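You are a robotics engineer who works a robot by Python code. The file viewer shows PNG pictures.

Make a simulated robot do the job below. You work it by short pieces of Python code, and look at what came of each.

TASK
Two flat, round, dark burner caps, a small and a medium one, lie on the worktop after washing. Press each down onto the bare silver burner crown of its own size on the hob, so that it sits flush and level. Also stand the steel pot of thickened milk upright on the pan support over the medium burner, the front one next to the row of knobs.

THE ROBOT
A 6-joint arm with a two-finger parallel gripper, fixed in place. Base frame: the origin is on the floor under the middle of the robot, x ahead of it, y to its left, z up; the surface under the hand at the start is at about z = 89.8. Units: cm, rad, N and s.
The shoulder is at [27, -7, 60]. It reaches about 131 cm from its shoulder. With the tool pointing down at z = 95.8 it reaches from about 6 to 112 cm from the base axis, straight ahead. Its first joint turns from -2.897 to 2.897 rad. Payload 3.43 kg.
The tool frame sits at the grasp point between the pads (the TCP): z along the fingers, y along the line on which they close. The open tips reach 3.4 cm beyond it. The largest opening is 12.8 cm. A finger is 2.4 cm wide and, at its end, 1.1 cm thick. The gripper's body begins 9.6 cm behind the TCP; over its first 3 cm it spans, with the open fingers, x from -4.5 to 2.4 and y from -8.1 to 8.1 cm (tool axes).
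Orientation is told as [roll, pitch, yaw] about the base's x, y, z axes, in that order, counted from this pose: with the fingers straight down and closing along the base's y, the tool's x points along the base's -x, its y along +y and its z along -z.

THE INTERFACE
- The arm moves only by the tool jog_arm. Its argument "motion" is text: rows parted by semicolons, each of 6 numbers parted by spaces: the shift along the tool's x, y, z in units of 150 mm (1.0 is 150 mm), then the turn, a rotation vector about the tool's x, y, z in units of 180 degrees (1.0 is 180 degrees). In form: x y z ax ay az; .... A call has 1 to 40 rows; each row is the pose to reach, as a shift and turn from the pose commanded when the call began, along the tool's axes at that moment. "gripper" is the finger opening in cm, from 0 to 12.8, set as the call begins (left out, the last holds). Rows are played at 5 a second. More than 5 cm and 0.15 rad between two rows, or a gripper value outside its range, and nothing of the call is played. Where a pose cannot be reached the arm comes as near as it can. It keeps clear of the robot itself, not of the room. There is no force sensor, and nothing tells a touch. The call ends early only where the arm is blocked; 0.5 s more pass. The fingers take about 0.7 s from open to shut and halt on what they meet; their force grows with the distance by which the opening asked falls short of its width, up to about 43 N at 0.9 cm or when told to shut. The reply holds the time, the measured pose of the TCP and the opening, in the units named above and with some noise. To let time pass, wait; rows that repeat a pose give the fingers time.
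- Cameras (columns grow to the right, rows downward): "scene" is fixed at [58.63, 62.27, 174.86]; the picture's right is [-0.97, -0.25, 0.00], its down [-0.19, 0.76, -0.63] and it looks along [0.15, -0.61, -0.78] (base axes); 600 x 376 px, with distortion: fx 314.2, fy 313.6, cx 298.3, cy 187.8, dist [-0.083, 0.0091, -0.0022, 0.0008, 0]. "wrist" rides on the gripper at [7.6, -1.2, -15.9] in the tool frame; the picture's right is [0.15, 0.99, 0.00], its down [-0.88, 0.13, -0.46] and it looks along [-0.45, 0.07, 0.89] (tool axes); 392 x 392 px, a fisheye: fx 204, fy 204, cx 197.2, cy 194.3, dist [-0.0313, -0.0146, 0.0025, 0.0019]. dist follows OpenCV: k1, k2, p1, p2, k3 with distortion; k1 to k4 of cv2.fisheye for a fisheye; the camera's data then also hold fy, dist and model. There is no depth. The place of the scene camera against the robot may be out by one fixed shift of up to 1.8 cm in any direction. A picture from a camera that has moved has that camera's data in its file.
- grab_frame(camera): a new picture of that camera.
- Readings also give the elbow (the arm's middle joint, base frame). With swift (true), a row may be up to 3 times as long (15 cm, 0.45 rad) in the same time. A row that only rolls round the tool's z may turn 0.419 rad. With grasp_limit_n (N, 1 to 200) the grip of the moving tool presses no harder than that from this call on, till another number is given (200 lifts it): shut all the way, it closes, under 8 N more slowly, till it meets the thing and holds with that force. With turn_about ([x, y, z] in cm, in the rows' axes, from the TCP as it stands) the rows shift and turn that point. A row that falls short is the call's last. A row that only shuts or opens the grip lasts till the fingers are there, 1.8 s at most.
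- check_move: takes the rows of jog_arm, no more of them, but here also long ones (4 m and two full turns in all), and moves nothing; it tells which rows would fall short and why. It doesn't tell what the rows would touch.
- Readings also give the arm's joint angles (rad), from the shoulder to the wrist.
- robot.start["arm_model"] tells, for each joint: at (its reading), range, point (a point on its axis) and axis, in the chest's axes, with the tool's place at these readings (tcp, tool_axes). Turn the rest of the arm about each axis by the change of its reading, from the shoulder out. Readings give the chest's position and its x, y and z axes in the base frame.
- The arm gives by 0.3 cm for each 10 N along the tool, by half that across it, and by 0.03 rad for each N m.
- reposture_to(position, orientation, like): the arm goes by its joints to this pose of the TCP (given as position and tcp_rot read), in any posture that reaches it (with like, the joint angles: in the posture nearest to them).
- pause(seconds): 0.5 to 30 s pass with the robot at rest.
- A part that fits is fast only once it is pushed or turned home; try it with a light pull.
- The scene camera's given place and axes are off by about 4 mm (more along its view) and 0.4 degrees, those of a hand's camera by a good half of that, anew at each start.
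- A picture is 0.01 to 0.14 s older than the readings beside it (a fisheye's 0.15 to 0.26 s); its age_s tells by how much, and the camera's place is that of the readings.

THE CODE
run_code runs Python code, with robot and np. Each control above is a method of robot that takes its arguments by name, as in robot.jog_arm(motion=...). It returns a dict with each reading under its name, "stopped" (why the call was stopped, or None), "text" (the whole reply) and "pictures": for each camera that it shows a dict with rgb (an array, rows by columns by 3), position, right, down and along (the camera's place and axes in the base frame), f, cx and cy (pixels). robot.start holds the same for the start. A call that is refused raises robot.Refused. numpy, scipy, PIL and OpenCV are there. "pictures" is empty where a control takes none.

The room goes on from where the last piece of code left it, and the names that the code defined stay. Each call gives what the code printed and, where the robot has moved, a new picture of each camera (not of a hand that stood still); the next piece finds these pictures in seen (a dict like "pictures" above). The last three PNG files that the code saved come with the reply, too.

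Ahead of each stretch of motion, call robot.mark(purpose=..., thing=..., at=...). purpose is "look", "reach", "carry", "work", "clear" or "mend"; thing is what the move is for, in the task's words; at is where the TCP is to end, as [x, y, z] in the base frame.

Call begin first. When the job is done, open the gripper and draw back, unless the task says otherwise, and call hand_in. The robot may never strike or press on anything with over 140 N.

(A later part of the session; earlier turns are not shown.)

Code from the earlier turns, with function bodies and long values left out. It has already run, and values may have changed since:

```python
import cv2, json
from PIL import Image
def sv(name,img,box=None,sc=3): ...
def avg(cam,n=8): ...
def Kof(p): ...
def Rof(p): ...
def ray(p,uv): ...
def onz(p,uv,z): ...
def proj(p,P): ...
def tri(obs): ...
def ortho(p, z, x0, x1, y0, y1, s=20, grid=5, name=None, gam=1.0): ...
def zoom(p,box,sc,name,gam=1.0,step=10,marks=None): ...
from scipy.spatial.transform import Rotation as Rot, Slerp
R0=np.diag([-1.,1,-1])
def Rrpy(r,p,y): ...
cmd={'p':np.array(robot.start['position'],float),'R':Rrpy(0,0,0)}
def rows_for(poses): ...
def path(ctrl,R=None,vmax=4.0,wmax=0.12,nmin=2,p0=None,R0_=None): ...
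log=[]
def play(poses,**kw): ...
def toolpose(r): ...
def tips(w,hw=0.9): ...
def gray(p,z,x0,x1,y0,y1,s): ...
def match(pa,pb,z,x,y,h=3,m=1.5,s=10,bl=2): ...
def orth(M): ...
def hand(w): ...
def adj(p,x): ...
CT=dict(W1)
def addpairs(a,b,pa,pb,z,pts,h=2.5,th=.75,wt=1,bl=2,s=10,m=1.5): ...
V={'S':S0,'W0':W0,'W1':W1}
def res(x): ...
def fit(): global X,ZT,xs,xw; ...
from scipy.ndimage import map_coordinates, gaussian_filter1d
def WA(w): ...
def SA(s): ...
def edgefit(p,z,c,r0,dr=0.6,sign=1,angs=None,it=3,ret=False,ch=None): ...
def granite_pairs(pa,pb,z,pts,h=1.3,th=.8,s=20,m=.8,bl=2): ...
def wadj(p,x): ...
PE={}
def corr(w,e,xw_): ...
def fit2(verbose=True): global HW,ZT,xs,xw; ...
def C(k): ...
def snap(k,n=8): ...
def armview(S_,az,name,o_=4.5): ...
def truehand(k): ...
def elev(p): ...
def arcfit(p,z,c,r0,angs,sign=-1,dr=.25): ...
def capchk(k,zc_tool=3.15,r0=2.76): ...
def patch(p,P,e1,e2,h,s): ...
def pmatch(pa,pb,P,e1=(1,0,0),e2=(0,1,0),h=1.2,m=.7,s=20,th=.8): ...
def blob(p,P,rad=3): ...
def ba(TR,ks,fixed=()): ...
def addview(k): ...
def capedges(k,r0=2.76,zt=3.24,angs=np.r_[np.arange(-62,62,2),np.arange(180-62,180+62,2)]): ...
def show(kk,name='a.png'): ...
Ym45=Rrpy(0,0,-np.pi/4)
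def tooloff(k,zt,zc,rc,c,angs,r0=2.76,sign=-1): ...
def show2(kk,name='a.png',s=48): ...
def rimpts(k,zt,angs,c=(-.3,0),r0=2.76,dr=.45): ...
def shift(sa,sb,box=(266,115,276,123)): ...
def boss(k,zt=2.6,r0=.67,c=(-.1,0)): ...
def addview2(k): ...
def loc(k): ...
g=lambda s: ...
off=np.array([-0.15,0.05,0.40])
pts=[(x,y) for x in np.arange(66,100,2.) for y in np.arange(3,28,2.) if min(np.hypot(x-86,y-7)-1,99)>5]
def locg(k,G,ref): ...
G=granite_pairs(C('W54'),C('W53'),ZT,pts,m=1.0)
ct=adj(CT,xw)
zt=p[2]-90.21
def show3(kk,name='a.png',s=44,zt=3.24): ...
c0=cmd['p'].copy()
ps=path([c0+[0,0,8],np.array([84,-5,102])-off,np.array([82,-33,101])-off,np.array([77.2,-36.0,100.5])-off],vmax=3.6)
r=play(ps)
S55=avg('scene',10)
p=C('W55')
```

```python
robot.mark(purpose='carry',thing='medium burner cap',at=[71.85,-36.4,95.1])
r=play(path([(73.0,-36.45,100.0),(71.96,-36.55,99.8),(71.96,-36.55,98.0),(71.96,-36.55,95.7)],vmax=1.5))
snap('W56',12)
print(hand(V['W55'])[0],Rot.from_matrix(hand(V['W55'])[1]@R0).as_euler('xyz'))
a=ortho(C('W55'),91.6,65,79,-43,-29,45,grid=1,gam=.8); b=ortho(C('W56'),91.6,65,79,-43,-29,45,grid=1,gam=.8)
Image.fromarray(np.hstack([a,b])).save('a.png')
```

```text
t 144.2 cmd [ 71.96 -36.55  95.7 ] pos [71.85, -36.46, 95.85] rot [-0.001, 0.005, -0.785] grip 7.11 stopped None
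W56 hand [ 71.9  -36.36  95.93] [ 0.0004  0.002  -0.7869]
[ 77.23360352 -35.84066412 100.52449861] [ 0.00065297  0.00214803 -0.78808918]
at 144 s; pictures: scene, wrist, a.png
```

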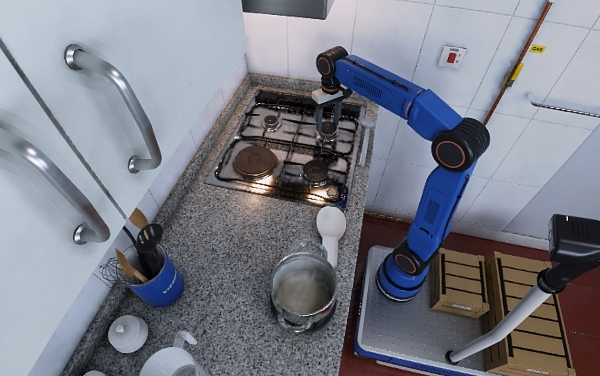

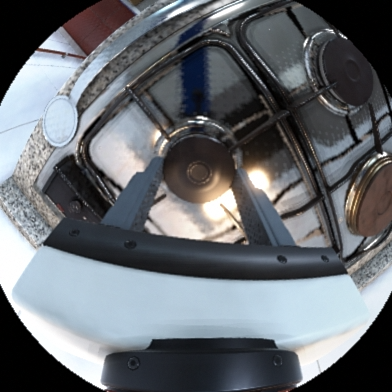

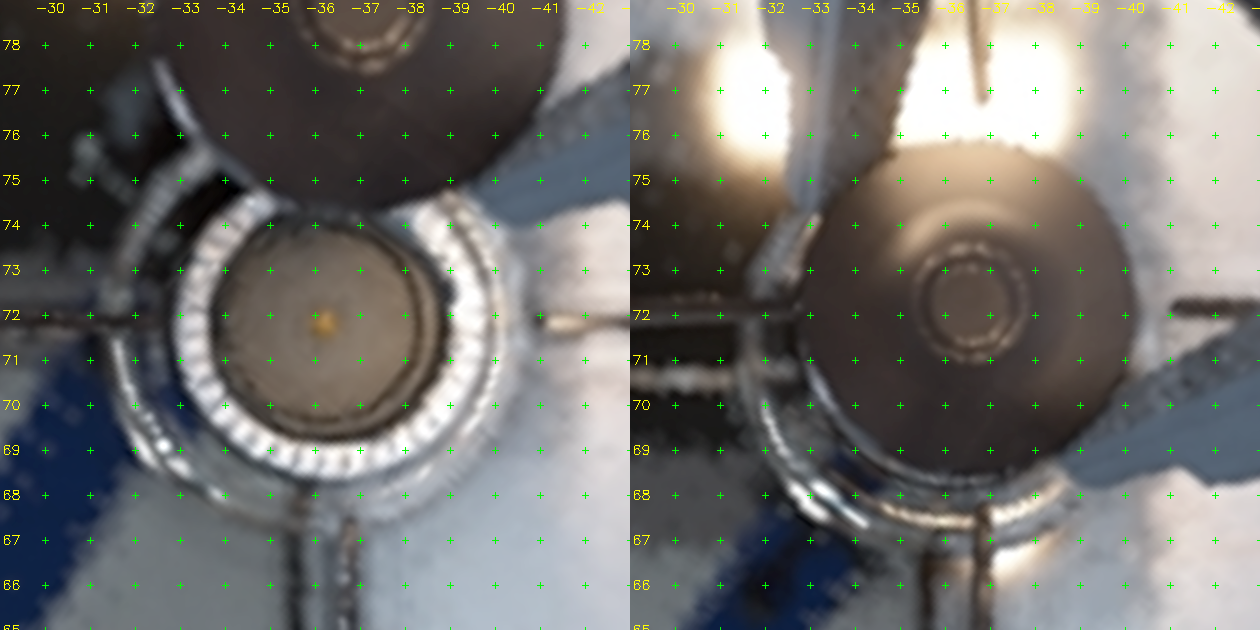

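```python
pts=[(x,y) for x in (53.5,55,56.5) for y in np.arange(-60,-5,2.5)]+[(x,y) for x in np.arange(56,80,2.5) for y in (-60.5,-61.5)]
G=granite_pairs(C('W56'),C('W55'),ZT,pts,th=.75)
print(len(G))
if len(G):
    d=onz(C('W56'),G[:,0],ZT)-onz(C('W55'),G[:,1],ZT)
    print(np.c_[onz(C('W56'),G[:,0],ZT)[:,:2],d[:,:2]].round(2))
a=ortho(C('W55'),93.0,58,86,-50,-22,24,grid=2,gam=.7); b=ortho(C('W56'),93.0,58,86,-50,-22,24,grid=2,gam=.7)
Image.fromarray(np.hstack([a,b])).save('a.png')
show3(['W55','W56'],'b.png',zt=3.29)
```

```text
39
[[ 53.5  -60.     0.23   0.31]
 [ 53.5  -57.5    0.19   0.27]
 [ 53.5  -55.     0.2    0.23]
 [ 53.5  -52.5    0.19   0.2 ]
 [ 53.5  -50.     0.21   0.16]
 [ 53.5  -45.     0.22  -0.01]
 [ 53.5  -42.5    0.24   0.04]
 [ 53.5  -35.     0.2   -0.1 ]
 [ 53.5  -32.5    0.2   -0.15]
 [ 53.5  -25.    -0.71   0.71]
 [ 55.   -60.     0.2    0.3 ]
 [ 55.   -57.5    0.2    0.29]
 [ 55.   -55.     0.18   0.25]
 [ 55.   -52.5    0.2    0.19]
 [ 55.   -50.     0.2    0.1 ]
 [ 55.   -47.5    0.2    0.1 ]
 [ 55.   -45.     0.2    0.  ]
 [ 55.   -42.5    0.3    0.07]
 [ 55.   -40.     0.31   0.08]
 [ 56.5  -60.     0.17   0.29]
 [ 56.5  -57.5    0.17   0.27]
 [ 56.5  -55.     0.17   0.25]
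 [ 56.5  -52.5    0.17   0.18]
 [ 56.5  -50.     0.2    0.08]
 [ 56.5  -42.5    0.3    0.06]
 [ 56.5  -40.     0.37   0.08]
 [ 56.5  -37.5    0.41  -0.04]
 [ 56.5  -32.5    0.2   -0.14]
 [ 56.5  -30.     0.26  -0.28]
 [ 56.5  -27.5    0.15  -0.  ]
 [ 56.   -60.5    0.17   0.29]
 [ 56.   -61.5    0.17   0.29]
 [ 58.5  -60.5    0.14   0.32]
 [ 58.5  -61.5    0.19   0.34]
 [ 61.   -60.5    0.09   0.33]
 [ 61.   -61.5    0.09   0.32]
 [ 63.5  -60.5    0.07   0.34]
 [ 63.5  -61.5    0.09   0.33]
 [ 76.   -60.5    0.26  -0.21]]
at 144 s; pictures: a.png, b.png
```

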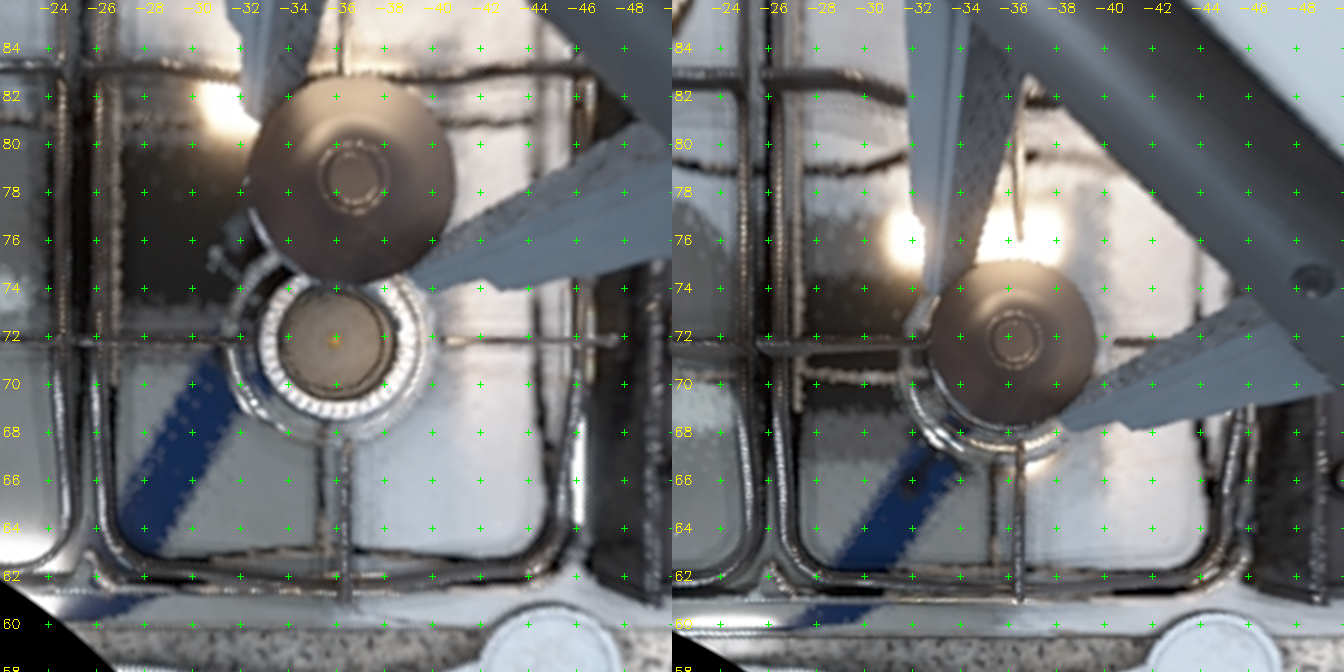

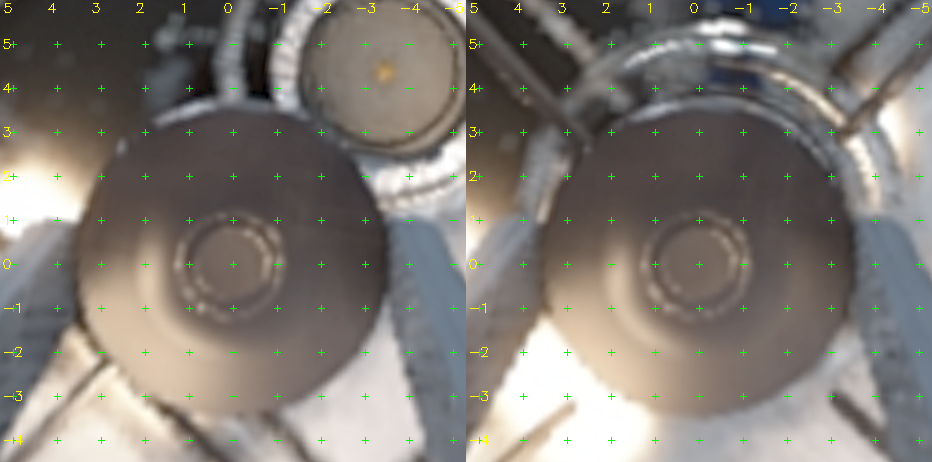

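```python
def prof(p,z,ax,a0,a1,c,w=1.0,n=81):
    g=p['rgb'].astype(float).mean(2)
    t=np.linspace(c-w,c+w,n); A=np.linspace(a0,a1,25); out=0
    for a in A:
        P=np.c_[np.full(n,a),t,np.full(n,z)] if ax=='x' else np.c_[t,np.full(n,a),np.full(n,z)]
        uv=proj(p,P); out=out+map_coordinates(g,[uv[:,1],uv[:,0]],order=3)
    return t,out/len(A)
import matplotlib
```

```text
Traceback (most recent call last):
  File "code87", line 8, in <module>
    import matplotlib
ModuleNotFoundError: No module named 'matplotlib'
at 144 s; pictures: none, as the robot has not moved
```

```python
d=onz(C('W56'),G[:,0],ZT)-onz(C('W55'),G[:,1],ZT)
good=(np.abs(d[:,0]-.2)<.16)&(onz(C('W56'),G[:,0],ZT)[:,0]<70)
P0=PE['W56'].copy()
locg('W56',G[good],C('W55'))
d=onz(C('W56'),G[good,0],ZT)-onz(C('W55'),G[good,1],ZT); print(np.abs(d).mean(0))
PE56=PE['W56'].copy(); 
a=ortho(C('W55'),92.9,63,81,-45,-27,36,grid=1,gam=.7); b=ortho(C('W56'),92.9,63,81,-45,-27,36,grid=1,gam=.7)
Image.fromarray(np.hstack([a,b])).save('a.png')
```

```text
W56 [-0.053  0.144  0.343 -0.    -0.001  0.001] true [ 71.84 -36.21  96.28] [ 0.001  0.001 -0.786]
[0.02375153 0.0310286  0.        ]
at 144 s; pictures: a.png
```

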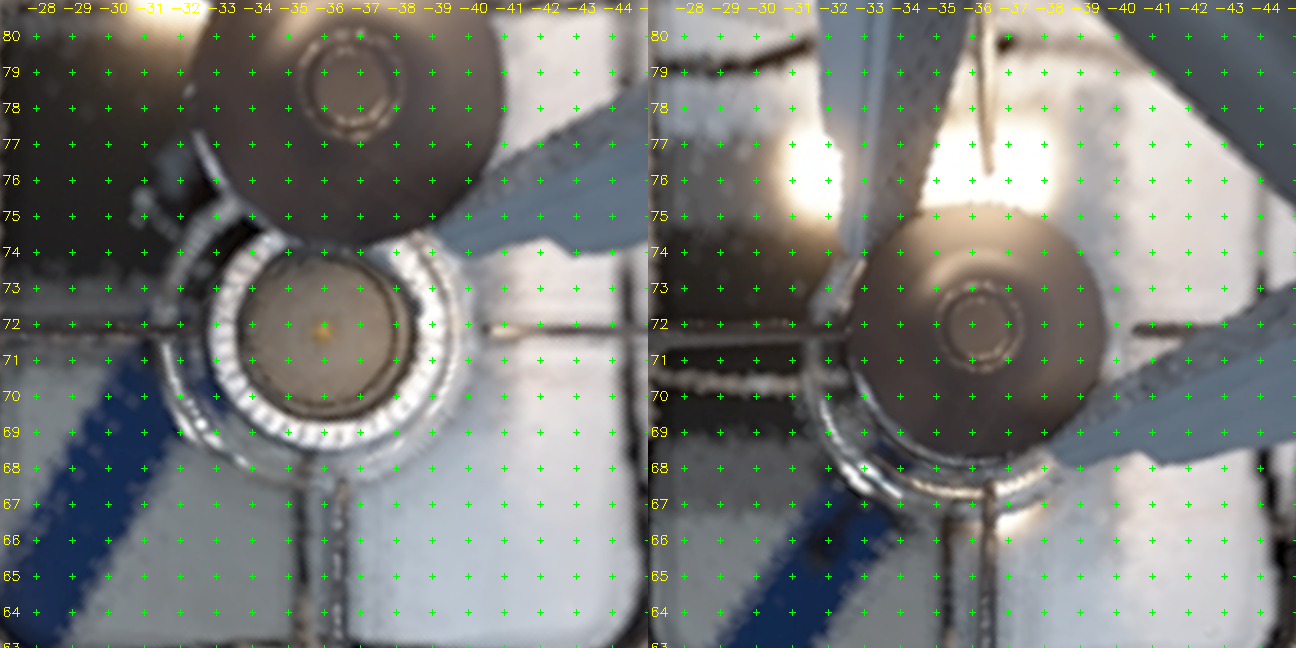

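```python
r=play(path([(71.98,-36.75,95.6),(71.98,-36.75,95.25)],vmax=.25,nmin=3))
snap('W57',12)
def regG(k,ref='W55'):
    G=granite_pairs(C(k),C(ref),ZT,pts,th=.75)
    d=onz(C(k),G[:,0],ZT)-onz(C(ref),G[:,1],ZT); P=onz(C(k),G[:,0],ZT)
    good=(np.abs(d[:,0]-np.median(d[:,0]))<.16)&(P[:,0]<70)
    locg(k,G[good],C(ref)); print(good.sum())
regG('W57')
p,R=truehand('W57'); print('cap',p+R@[.07,0,3.29])
a=ortho(C('W55'),92.9,63,81,-45,-27,36,grid=1,gam=.7); b=ortho(C('W57'),92.9,63,81,-45,-27,36,grid=1,gam=.7)
Image.fromarray(np.hstack([a,b])).save('a.png')
show3(['W56','W57'],'b.png',zt=3.29)
```

```text
t 145.1 cmd [ 71.98 -36.75  95.25] pos [71.88, -36.56, 95.48] rot [-0.001, 0.006, -0.785] grip 7.11 stopped None
W57 hand [ 71.91 -36.47  95.58] [-0.0009  0.0032 -0.7864]
W57 [-0.144  0.048 -0.021 -0.004 -0.002  0.001] true [ 71.77 -36.42  95.56] [-0.003 -0.001 -0.785]
36
cap [ 71.71425587 -36.37773535  92.27348083]
at 145 s; pictures: scene, wrist, a.png, b.png
```

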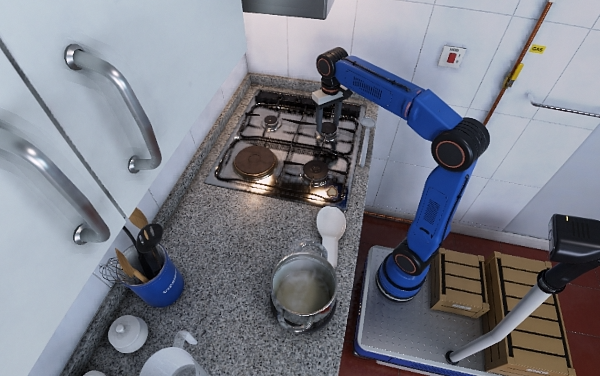

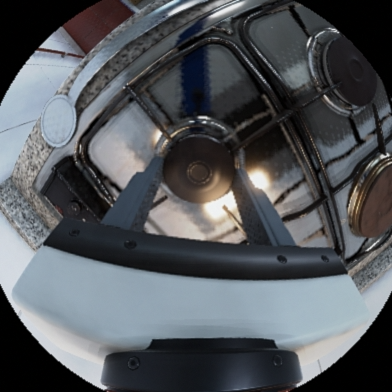

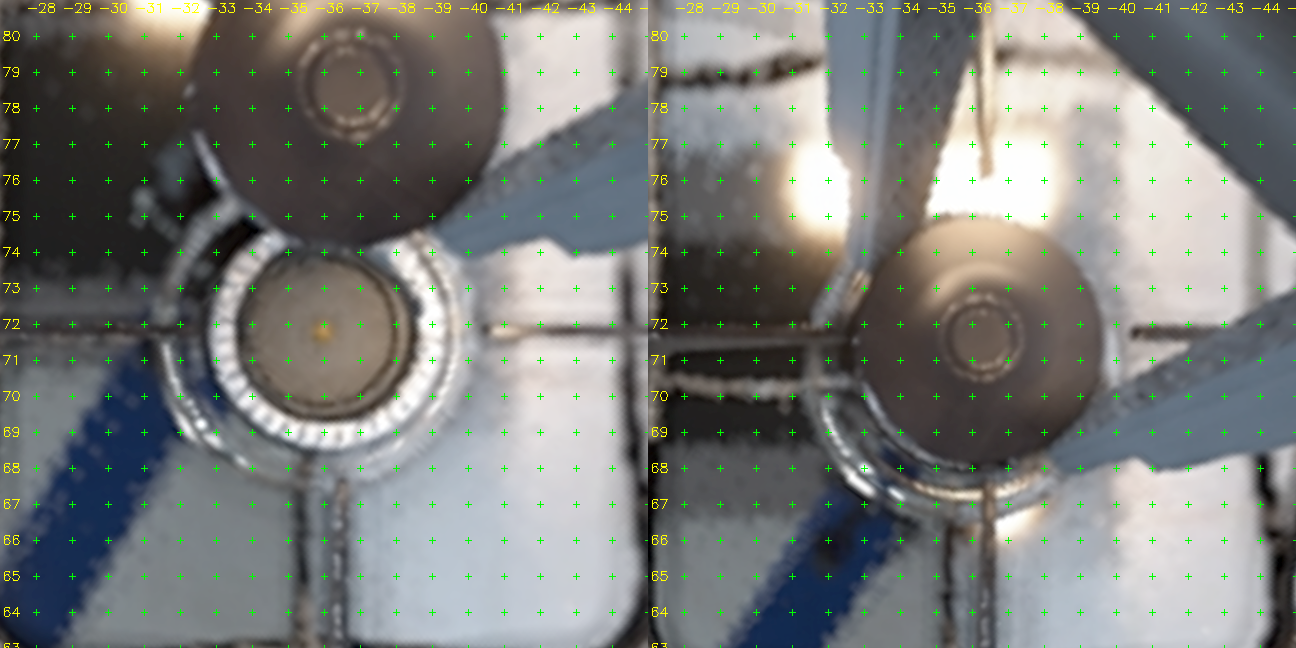

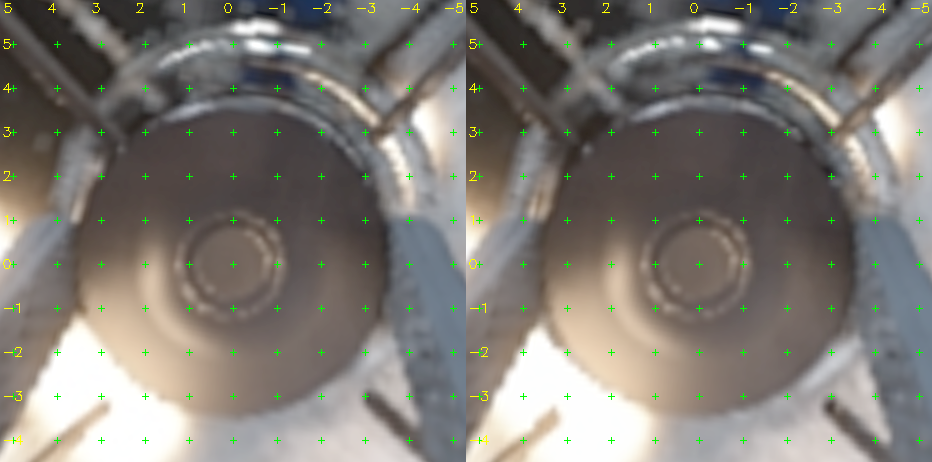

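```python
r=play(path([(72.03,-36.73,95.1),(72.03,-36.73,94.6)],vmax=.25,nmin=3))
snap('W58',12); regG('W58')
p,R=truehand('W58'); print('cap',p+R@[.07,0,3.29])
show3(['W57','W58'],'b.png',zt=3.29)
print(boss('W57',2.6,.95,(0,0)),boss('W58',2.6,.95,(0,0)))
```

```text
t 146.1 cmd [ 72.03 -36.73  94.6 ] pos [71.89, -36.54, 95.0] rot [-0.001, 0.005, -0.785] grip 7.11 stopped None
W58 hand [ 71.8  -36.52  94.95] [-0.0003  0.0037 -0.7855]
W58 [-0.063  0.171 -0.033 -0.01  -0.002  0.006] true [ 71.74 -36.35  94.92] [-0.006 -0.005 -0.78 ]
40
cap [ 71.68408935 -36.32332356  91.62916605]
[ 0.039 -0.088  0.99 ] [ 0.035 -0.085  0.993]
at 146 s; pictures: scene, wrist, b.png
```

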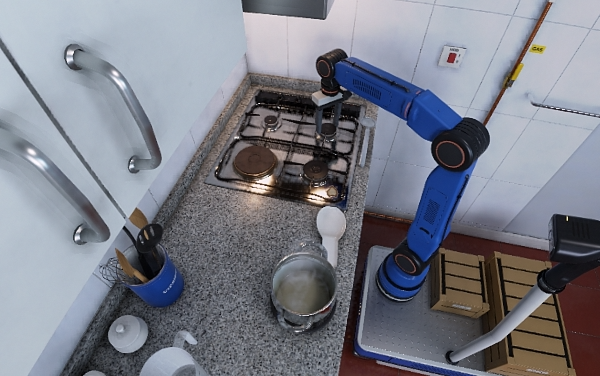

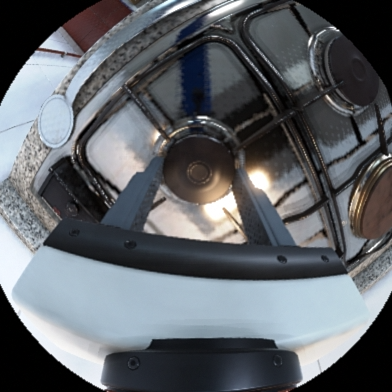

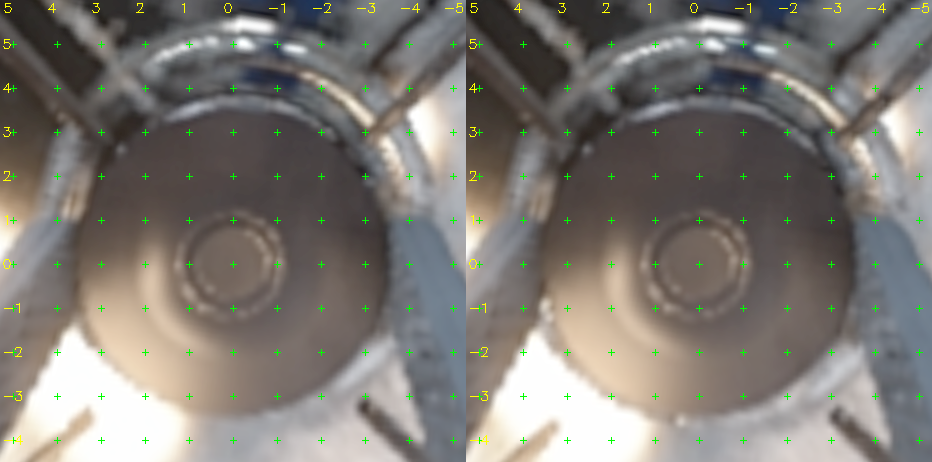

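```python
robot.mark(purpose='work',thing='medium burner cap',at=[71.85,-36.4,95.0])
ps=path([(72.03,-36.73,93.8)],vmax=.35,nmin=3)
r=play(ps+[ps[-1]]*2)
snap('W59',12); regG('W59')
p,R=truehand('W59'); print('cap',p+R@[.07,0,3.29])
show3(['W58','W59'],'b.png',zt=3.29)
print(boss('W58',2.6,.95,(0,0)),boss('W59',2.6,.95,(0,0)))
```

```text
t 147.3 cmd [ 72.03 -36.73  93.8 ] pos [71.87, -36.54, 94.95] rot [0.001, 0.0, -0.786] grip 7.12 stopped None
W59 hand [ 72.   -36.46  95.1 ] [ 0.0035 -0.     -0.7863]
W59 [-0.263  0.125 -0.228 -0.009 -0.003  0.005] true [ 71.74 -36.34  94.88] [-0.001 -0.009 -0.781]
41
cap [ 71.70292317 -36.30915178  91.58612839]
[ 0.035 -0.085  0.993] [ 0.003 -0.05   1.016]
at 147 s; pictures: scene, wrist, b.png
```

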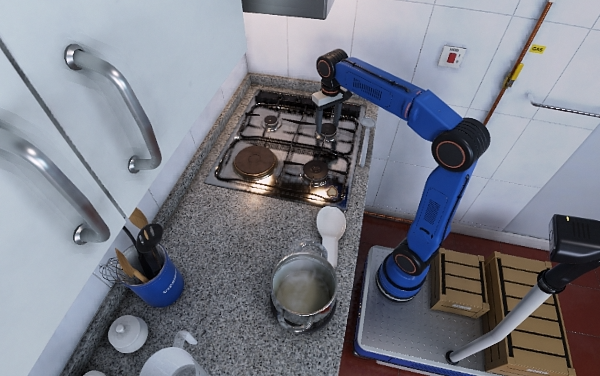

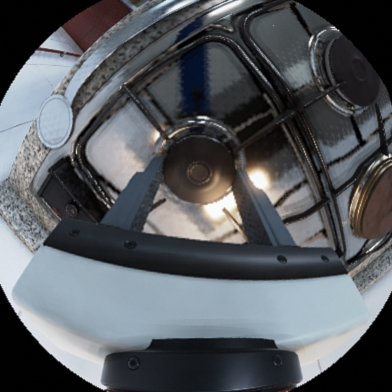

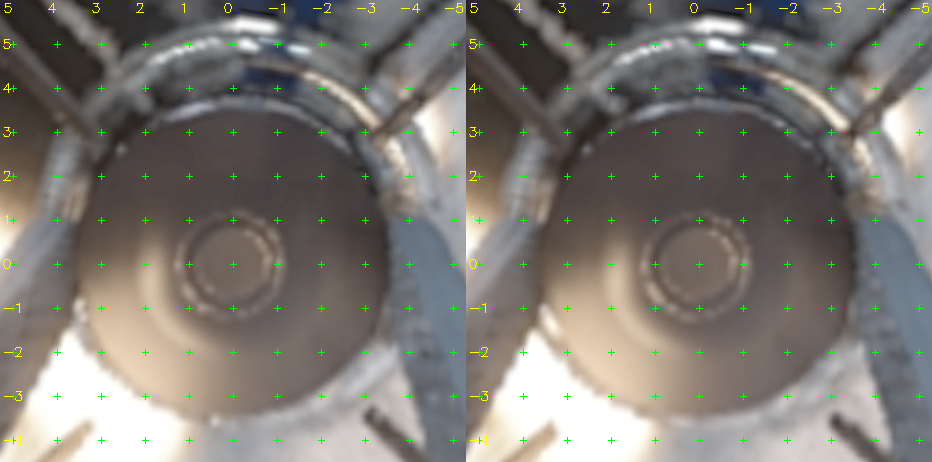

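```python
r=play(path([(72.03,-36.73,94.6)],vmax=.4,nmin=3))
ps=path([(72.03,-36.73,95.25)],vmax=.25,nmin=3)
r=play([(cmd['p'].copy(),cmd['R'])]*3+ps,gripper=0,grasp_limit_n=2)
snap('W60',12); regG('W60')
show3(['W59','W60'],'b.png',zt=3.29)
print(boss('W59',2.6,.95,(0,0)),boss('W60',2.6,.95,(0,0)))
```

```text
t 148.1 cmd [ 72.03 -36.73  94.6 ] pos [71.87, -36.54, 94.95] rot [0.001, 0.002, -0.786] grip 7.11 stopped None
t 149.9 cmd [ 72.03 -36.73  95.25] pos [71.77, -36.62, 95.56] rot [0.002, 0.003, -0.783] grip 7.19 stopped None
W60 hand [ 71.82 -36.46  95.48] [ 0.0035  0.003  -0.7855]
W60 [-0.12   0.108 -0.153 -0.008 -0.002  0.004] true [ 71.7  -36.35  95.33] [-0.001 -0.004 -0.782]
37
[ 0.003 -0.05   1.016] [-0.007 -0.053  1.017]
at 150 s; pictures: scene, wrist, b.png
```

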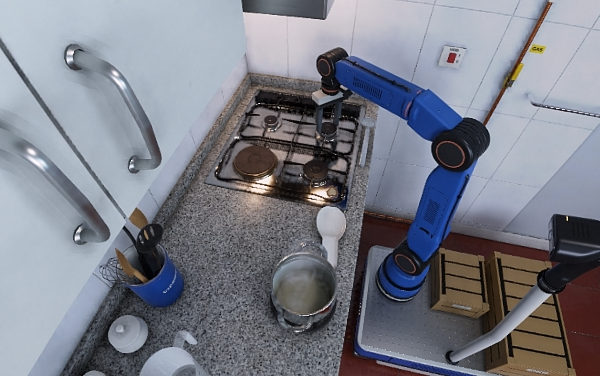

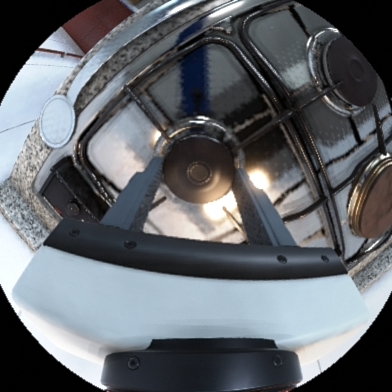

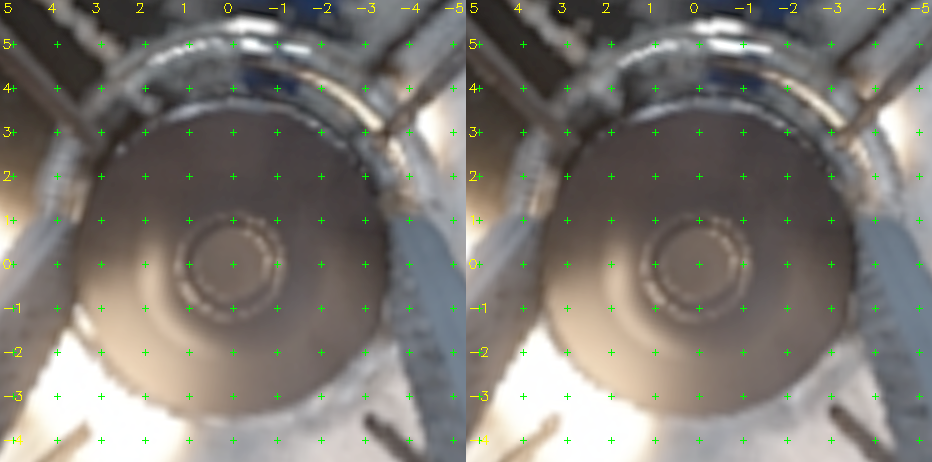

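```python
ims=[]
for k in ['W56','W57','W59','W60']:
    ct=adj(CT,xw); ct['rgb']=V[k]['rgb']; ims.append(ortho(ct,3.29,0,6.2,-5.5,5.5,60,grid=0,gam=.6))
Image.fromarray(np.vstack([np.hstack(ims[:2]),np.hstack(ims[2:])])).save('a.png')
S60=avg('scene',16)
zoom(S60,(305,110,350,155),18,'b.png',gam=.7,step=0)
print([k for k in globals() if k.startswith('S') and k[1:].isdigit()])
```

```text
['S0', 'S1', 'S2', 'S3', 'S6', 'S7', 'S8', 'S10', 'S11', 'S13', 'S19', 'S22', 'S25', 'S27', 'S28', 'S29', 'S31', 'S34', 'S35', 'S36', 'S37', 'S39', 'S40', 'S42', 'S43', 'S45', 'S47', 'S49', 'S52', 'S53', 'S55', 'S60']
at 150 s; pictures: a.png, b.png
```

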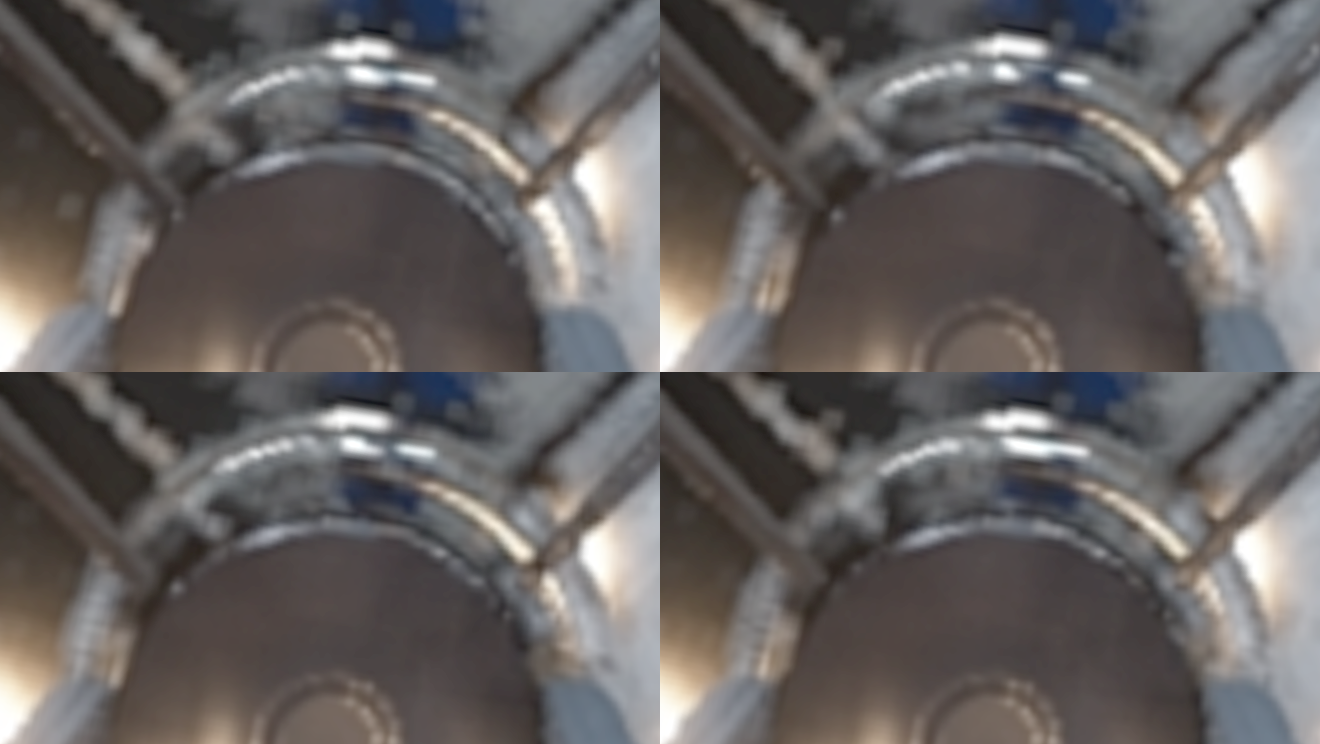

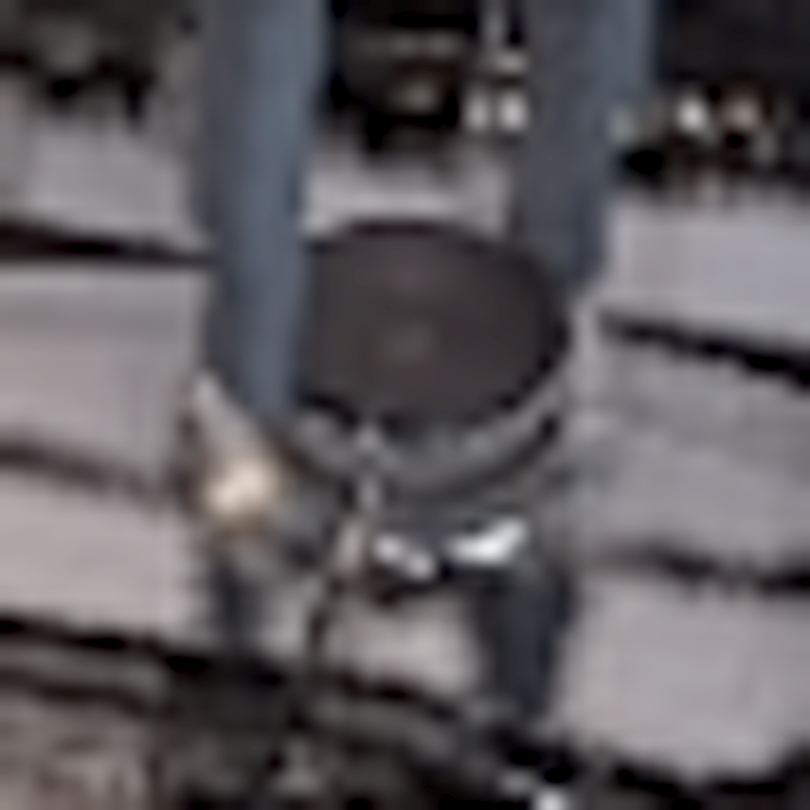

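```python
ps=path([(72.03,-36.73,96.7)],vmax=.6,nmin=3)
r=play([(cmd['p'].copy(),cmd['R'])]*2+ps,gripper=0,grasp_limit_n=30)
snap('W61',12); regG('W61')
S61=avg('scene',16)
ims=[]
for k in ['W56','W60','W61']:
    ct=adj(CT,xw); ct['rgb']=V[k]['rgb']; ims.append(ortho(ct,3.29,-4.5,6.2,-5.5,5.5,42,grid=0,gam=.6))
Image.fromarray(np.hstack(ims)).save('a.png')
Image.fromarray(np.hstack([zoom(s,(305,110,350,155),10,'b.png',gam=.7,step=0) for s in (S55,S60,S61)])).save('b.png')
```

```text
t 151.4 cmd [ 72.03 -36.73  96.7 ] pos [71.91, -36.68, 97.08] rot [-0.002, -0.004, -0.786] grip 7.1 stopped None
W61 hand [ 71.98 -36.47  97.03] [-0.0012 -0.0026 -0.7846]
W61 [-0.16   0.113 -0.231 -0.001 -0.002 -0.001] true [ 71.82 -36.36  96.8 ] [-0.001 -0.005 -0.786]
37
at 151 s; pictures: scene, wrist, a.png, b.png
```

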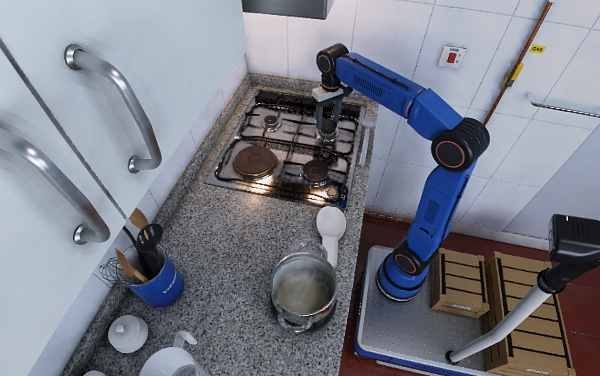

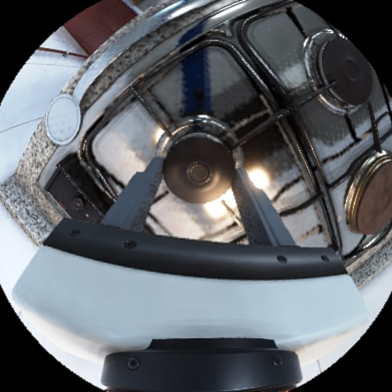

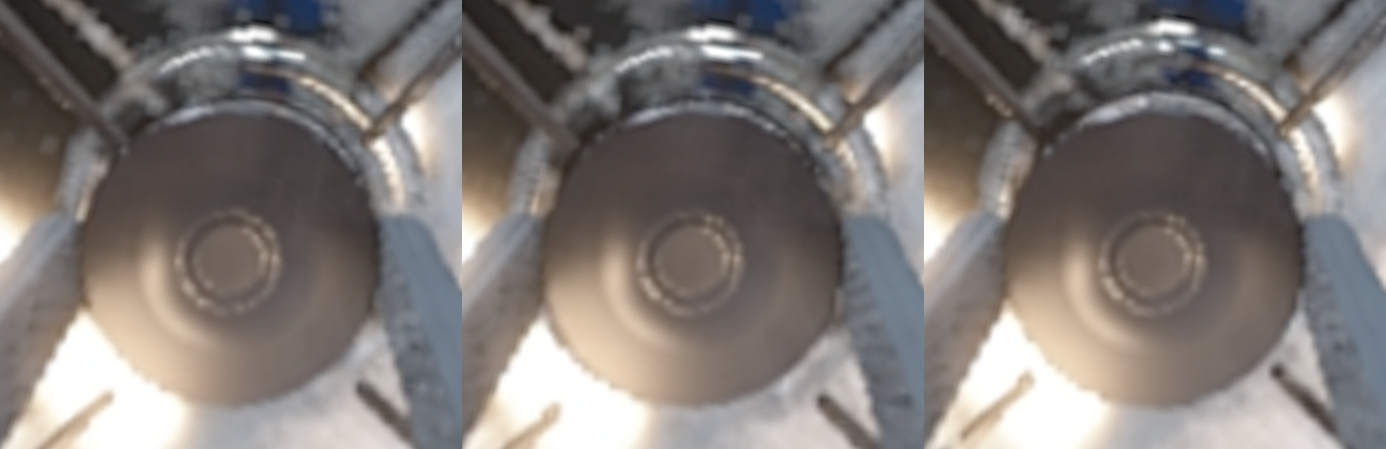

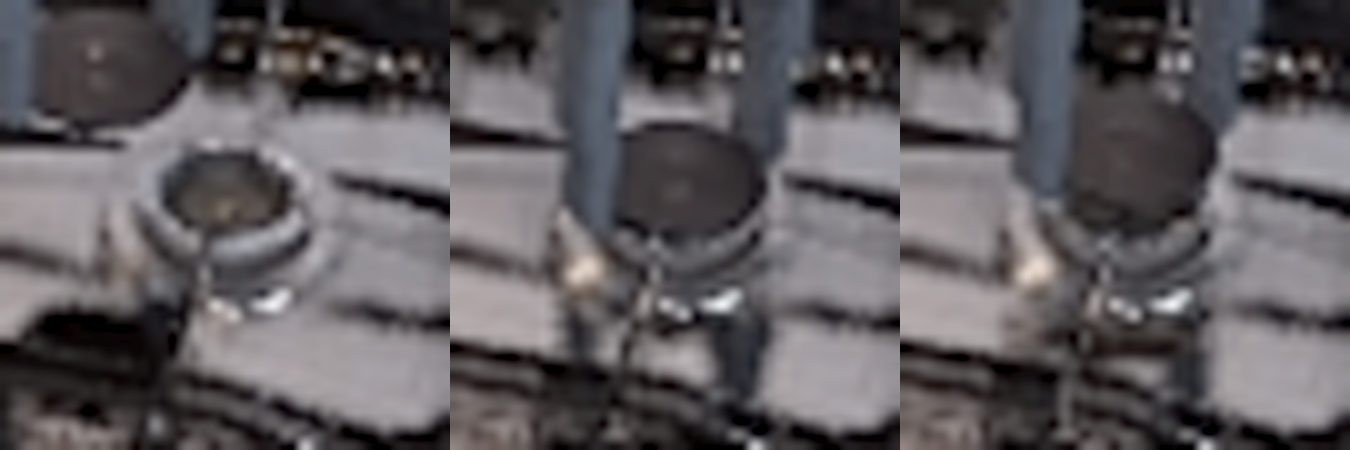

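```python
for i,r in enumerate(log):
    print(i,r['time'],r['position'],np.round(r['tcp_rot'],2),r['grip_width'],r['stopped'])
```

```text
0 5.2 [100.11, 6.88, 101.83] [-0.    0.    0.78] 8.53 None
1 6.6 [101.82, 9.01, 94.2] [-0.02  0.    0.78] 8.52 None
2 8.4 [104.16, 7.22, 95.2] [-0.    0.    0.78] 8.53 None
3 9.8 [104.52, 6.45, 94.96] [-0.    0.    1.08] 12.81 None
4 10.6 [104.62, 6.41, 93.43] [0.   0.   1.08] 12.81 None
5 13.7 [104.65, 6.36, 93.43] [0.   0.   1.09] 5.45 None
6 17.8 [97.08, -31.15, 99.51] [-0.    0.    0.79] 5.45 None
7 19.4 [95.48, -36.07, 95.98] [-0.    0.    0.79] 5.45 None
8 20.7 [95.38, -36.28, 95.06] [-0.01 -0.    0.78] 5.45 None
9 21.5 [95.35, -36.27, 95.02] [-0.02 -0.01  0.78] 5.45 None
10 22.4 [95.39, -36.29, 95.06] [-0.01 -0.    0.78] 5.45 None
11 24.5 [95.43, -36.32, 96.18] [0.01 0.   0.79] 5.53 None
12 27.9 [95.33, -36.13, 95.07] [-0.02  0.    0.78] 5.43 None
13 28.8 [95.36, -36.16, 95.11] [-0.   -0.    0.78] 5.43 None
14 30.0 [95.3, -36.06, 95.14] [-0.   -0.    0.78] 5.5 None
15 30.7 [95.43, -36.23, 94.81] [-0.   -0.    0.78] 6.61 None
16 31.8 [95.41, -36.2, 96.73] [-0.   -0.    0.78] 6.61 None
17 34.9 [95.45, -36.1, 95.82] [-0.   -0.    0.78] 0.84 None
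18 36.5 [95.32, -36.3, 96.6] [ 0.   -0.    0.78] 0.84 None
19 39.7 [95.43, -36.27, 94.83] [ 0.01 -0.    0.78] 6.64 None
20 41.5 [95.75, -36.32, 95.01] [-0.02  0.    0.78] 6.02 None
21 43.9 [95.76, -36.34, 95.04] [-0.   -0.    0.78] 6.03 None
22 51.3 [95.69, -36.18, 94.92] [-0.   -0.    0.78] 6.07 None
23 64.1 [95.81, -36.47, 95.13] [ 0.    0.   -0.79] 6.86 None
24 64.7 [95.58, -36.56, 94.86] [ 0.    0.   -0.79] 6.86 None
25 66.5 [95.69, -36.52, 94.96] [ 0.    0.   -0.79] 5.48 None
26 67.8 [95.52, -36.43, 98.37] [ 0.    0.   -0.79] 5.48 None
27 70.1 [95.29, -36.49, 94.62] [ 0.   -0.   -0.79] 5.49 None
28 71.0 [95.29, -36.54, 94.64] [-0.    0.   -0.79] 5.43 None
29 72.6 [95.44, -36.43, 94.6] [ 0.   -0.   -0.79] 5.5 None
30 74.1 [95.33, -36.54, 96.2] [ 0.   -0.   -0.79] 5.5 None
31 76.0 [95.37, -36.36, 94.63] [ 0.   -0.   -0.79] 5.5 None
32 77.0 [95.33, -36.31, 94.71] [ 0.   -0.   -0.79] 6.81 None
33 78.2 [95.42, -36.41, 96.73] [ 0.   -0.   -0.79] 6.81 None
34 80.5 [95.27, -36.49, 95.84] [ 0.   -0.   -0.79] 0.84 None
35 81.5 [95.4, -36.48, 96.47] [ 0.    0.   -0.79] 0.85 None
36 84.1 [95.38, -36.49, 94.94] [-0.   -0.   -0.79] 6.29 None
37 86.4 [95.37, -36.38, 94.85] [ 0.    0.   -0.79] 5.49 None
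38 87.9 [95.52, -36.3, 95.85] [ 0.    0.   -0.79] 5.5 None
39 89.1 [95.45, -36.47, 101.46] [ 0.    0.   -0.79] 5.5 None
40 90.7 [95.65, -36.43, 94.78] [ 0.    0.   -0.79] 5.54 None
41 91.7 [95.55, -36.55, 94.74] [ 0.   -0.   -0.79] 6.5 None
42 93.1 [95.33, -36.25, 94.99] [-0.    0.   -0.79] 5.47 None
43 93.7 [95.47, -36.36, 94.93] [-0.    0.   -0.79] 6.4 None
44 94.6 [95.52, -36.45, 96.65] [-0.    0.   -0.79] 6.4 None
45 97.3 [95.38, -36.31, 95.73] [ 0.   -0.01 -0.79] 0.8 None
46 98.5 [95.58, -36.29, 96.59] [ 0.    0.   -0.79] 0.79 None
47 100.3 [95.56, -36.26, 94.92] [-0.    0.   -0.79] 6.4 None
48 102.7 [95.63, -36.1, 94.98] [ 0.    0.   -0.79] 5.5 None
49 104.1 [95.7, -36.14, 95.61] [-0.    0.   -0.79] 5.54 None
50 107.6 [95.61, -36.42, 95.01] [-0.   -0.   -0.79] 5.43 None
51 108.4 [95.66, -36.44, 95.03] [ 0.    0.   -0.79] 5.43 None
52 109.5 [95.57, -36.54, 95.01] [ 0.    0.   -0.79] 6.45 None
53 110.9 [95.66, -36.34, 95.11] [-0.01  0.   -0.79] 5.66 None
54 112.1 [95.64, -36.29, 95.12] [ 0.    0.   -0.78] 5.43 None
55 115.0 [95.6, -36.27, 95.0] [ 0.    0.   -0.78] 5.43 None
56 116.1 [95.57, -36.26, 94.98] [ 0.01 -0.01 -0.78] 5.43 None
57 116.9 [95.59, -36.41, 95.11] [ 0.    0.   -0.78] 5.43 None
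58 118.8 [95.82, -36.33, 95.69] [-0.   -0.   -0.78] 5.49 None
59 122.1 [95.48, -36.48, 95.05] [-0.   -0.   -0.78] 5.45 None
60 122.9 [95.66, -36.42, 95.16] [-0.   -0.   -0.78] 5.45 None
61 124.4 [95.63, -36.28, 95.08] [ 0.   -0.   -0.78] 5.65 None
62 125.1 [95.7, -36.18, 95.16] [-0.    0.   -0.78] 5.65 None
63 127.7 [95.68, -36.26, 95.04] [ 0.   -0.   -0.79] 5.45 None
64 128.5 [95.69, -36.28, 95.05] [-0.    0.   -0.78] 5.45 None
65 129.6 [95.7, -36.21, 95.07] [-0.    0.   -0.78] 6.66 None
66 134.4 [86.12, 7.29, 95.34] [-0.    0.   -0.78] 9.98 None
67 135.6 [86.29, 6.81, 93.47] [-0.    0.   -0.78] 9.97 None
68 137.6 [86.3, 6.86, 93.47] [-0.    0.   -0.78] 7.11 None
69 142.3 [77.17, -35.88, 100.5] [-0.    0.   -0.78] 7.11 None
70 144.2 [71.85, -36.46, 95.85] [-0.    0.   -0.78] 7.11 None
71 145.1 [71.88, -36.56, 95.48] [-0.    0.01 -0.78] 7.11 None
72 146.1 [71.89, -36.54, 95.0] [-0.    0.   -0.78] 7.11 None
73 147.3 [71.87, -36.54, 94.95] [ 0.    0.   -0.79] 7.12 None
74 148.1 [71.87, -36.54, 94.95] [ 0.    0.   -0.79] 7.11 None
75 149.9 [71.77, -36.62, 95.56] [ 0.    0.   -0.78] 7.19 None
76 151.4 [71.91, -36.68, 97.08] [-0.   -0.   -0.79] 7.1 None
at 151 s; pictures: none, as the robot has not moved
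```

```python
print(arcfit(C('W61'),91.6,(71.81,-36.35),3.41,np.arange(100,200,3)))
print(arcfit(C('W55'),91.6,(71.81,-36.35),3.41,np.arange(100,200,3)))
p,R=truehand('W61'); print('cap',p+R@[.07,0,3.21]); print(boss('W61',2.6,.95,(0,0)))
a=ortho(C('W55'),91.6,66,78,-42,-30,50,grid=1,gam=.7); b=ortho(C('W61'),91.6,66,78,-42,-30,50,grid=1,gam=.7)
Image.fromarray(np.hstack([a,b])).save('a.png')
```

```text
(array([ 71.652, -36.216]), np.float64(0.013))
(array([ 71.823, -36.336]), np.float64(0.023))
cap [ 71.78220234 -36.32292001  93.58659641]
[-0.008 -0.063  1.021]
at 151 s; pictures: a.png
```

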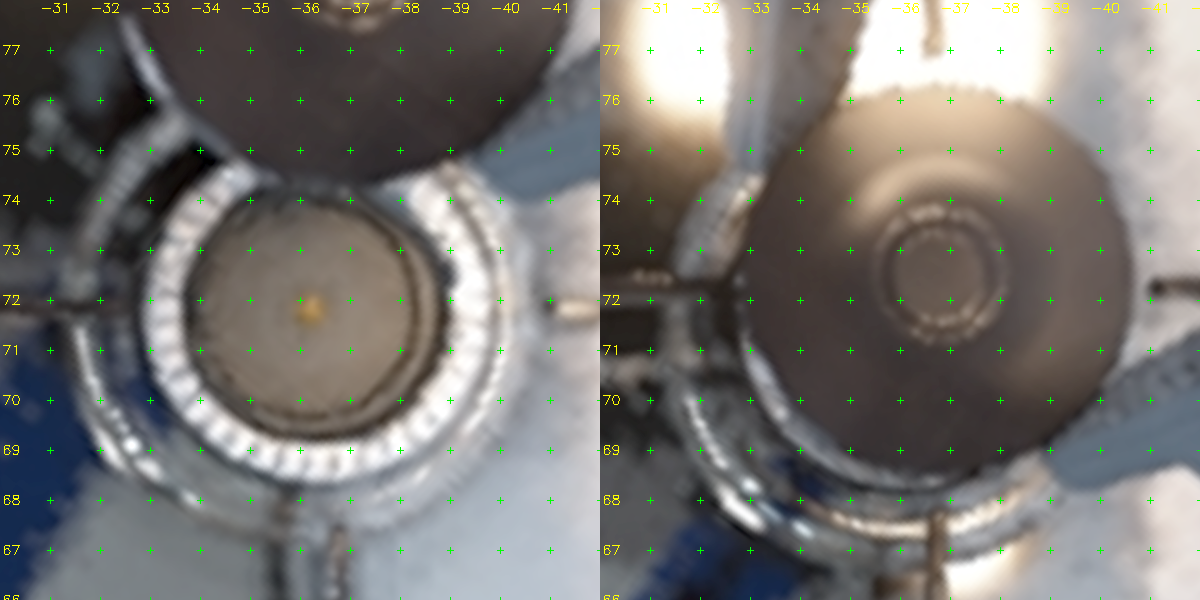

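```python
robot.mark(purpose='work',thing='medium burner cap',at=[71.8,-36.35,95.0])
zs=[96.45,95.95,95.5,95.2,94.95,94.72,94.55]
r=play([(np.array([72.03,-36.73,z]),cmd['R']) for z in zs],gripper=0,grasp_limit_n=40)
snap('W62',10); regG('W62')
b=boss('W62',2.6,.95,(0,0)); print(b)
p,R=truehand('W62'); print('cap',p+R@[.07,0,3.21])
show3(['W61','W62'],'b.png',zt=3.21)
if abs(b[0]+.008)<.05 and abs(b[1]+.06)<.05 and r['position'][2]<95.2:
    ps=path([(72.03,-36.73,93.4)],vmax=.4,nmin=3)
    r=play(ps+[ps[-1]]*4)
    snap('W63',10); regG('W63'); print(boss('W63',2.6,.95,(0,0)))
    show3(['W61','W62','W63'],'b.png',zt=3.21)
```

```text
t 153.0 cmd [ 72.03 -36.73  94.55] pos [71.86, -36.45, 94.89] rot [0.0, 0.002, -0.783] grip 7.08 stopped None
W62 hand [ 71.88 -36.43  95.09] [-0.0011  0.0013 -0.7859]
W62 [-0.09   0.063 -0.076 -0.006 -0.004  0.002] true [ 71.79 -36.36  95.01] [-0.002 -0.006 -0.784]
43
[-0.006 -0.053  1.018]
cap [ 71.75053261 -36.33164413  91.80218294]
t 154.7 cmd [ 72.03 -36.73  93.4 ] pos [71.86, -36.44, 94.87] rot [0.002, -0.005, -0.784] grip 7.08 stopped None
W63 hand [ 71.92 -36.55  95.03] [ 0.001  -0.0054 -0.7854]
W63 [-0.166  0.26  -0.114 -0.006 -0.002  0.004] true [ 71.76 -36.29  94.92] [-0.001 -0.011 -0.781]
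43
[-0.008 -0.052  1.015]
at 155 s; pictures: scene, wrist, b.png
```

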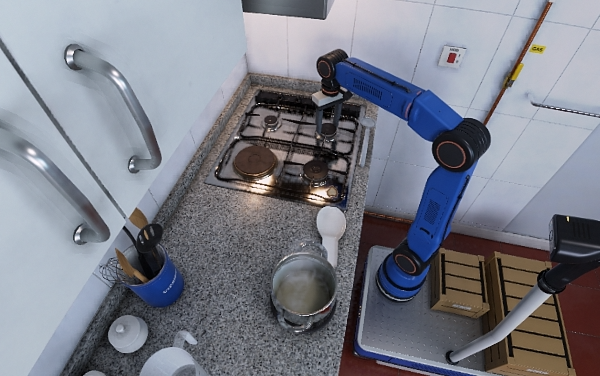

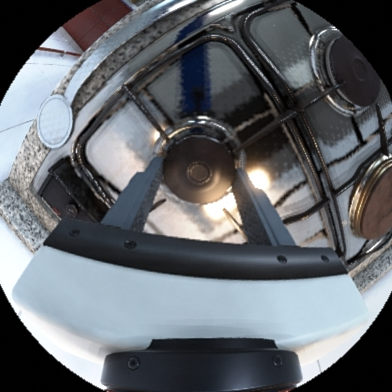

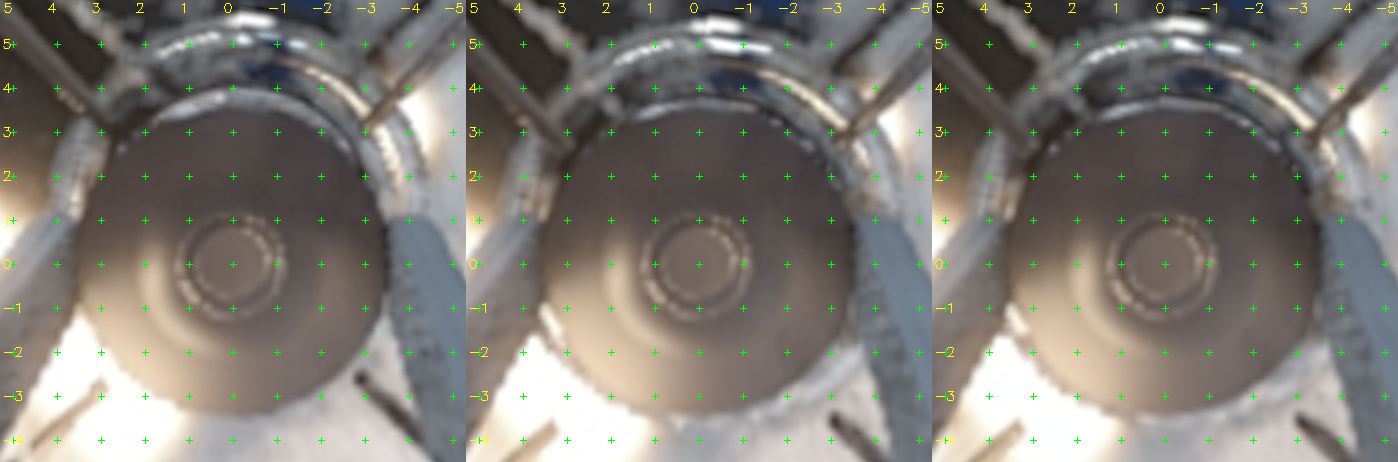

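```python
def tv(k,zt=3.29,s=60):
    ct=adj(CT,xw); ct['rgb']=V[k]['rgb']; return ortho(ct,zt,-4.5,4.5,-4.5,4.5,s,grid=0)
def shift(k1,k2,rad=1.4,s=60):
    a=cv2.GaussianBlur(tv(k1,2.6).mean(2).astype(np.float32),(0,0),2); b=cv2.GaussianBlur(tv(k2,2.6).mean(2).astype(np.float32),(0,0),2)
    a=a-cv2.GaussianBlur(a,(0,0),12); b=b-cv2.GaussianBlur(b,(0,0),12)
    c=270; h=int(rad*s); m=15
    res=cv2.matchTemplate(b[c-h-m:c+h+m,c-h-m:c+h+m],a[c-h:c+h,c-h:c+h],cv2.TM_CCOEFF_NORMED)
    i,j=np.unravel_index(res.argmax(),res.shape)
    f=lambda l,c,r:(l-r)/(2*(l-2*c+r))
    return round(-(i-m+f(*res[i-1:i+2,j]))/s,3),round(-(j-m+f(*res[i,j-1:j+2]))/s,3),round(float(res.max()),2)
for k in ['W55','W56','W57','W58','W59','W60','W61','W62','W63']:
    ct=adj(CT,xw); ct['rgb']=V[k]['rgb']
    E=edgefit(ct,3.29,(.07,0),3.55,dr=.25,sign=1,angs=np.arange(150,215,3),it=1,ret=True)[2]
    print(k,shift('W57',k),np.median(np.hypot(*(E-[.07,0]).T)).round(3))
ims=[]
for k in ['W57','W58','W59','W63']:
    ct=adj(CT,xw); ct['rgb']=V[k]['rgb']; ims.append(ortho(ct,3.29,-4.5,4.5,-5.5,5.5,60,grid=0,gam=.7))
Image.fromarray(np.vstack([np.hstack(ims[:2]),np.hstack(ims[2:])])).save('a.png')
S63=avg('scene',16)
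Image.fromarray(np.hstack([zoom(s,(310,120,345,152),14,'b.png',gam=.7,step=0) for s in (S55,S60,S63)])).save('b.png')
```

```text
W55 (np.float64(-0.002), np.float64(0.004), 0.91) 3.587
W56 (np.float64(0.0), np.float64(-0.001), 1.0) 3.571
W57 (np.float64(-0.0), np.float64(0.0), 1.0) 3.558
W58 (np.float64(-0.001), np.float64(0.0), 1.0) 3.587
W59 (np.float64(-0.01), np.float64(0.0), 0.96) 3.596
W60 (np.float64(-0.017), np.float64(0.002), 0.91) 3.6
W61 (np.float64(-0.015), np.float64(0.0), 0.9) 3.604
W62 (np.float64(-0.017), np.float64(0.002), 0.91) 3.621
W63 (np.float64(-0.021), np.float64(0.004), 0.91) 3.596
at 155 s; pictures: a.png, b.png
```

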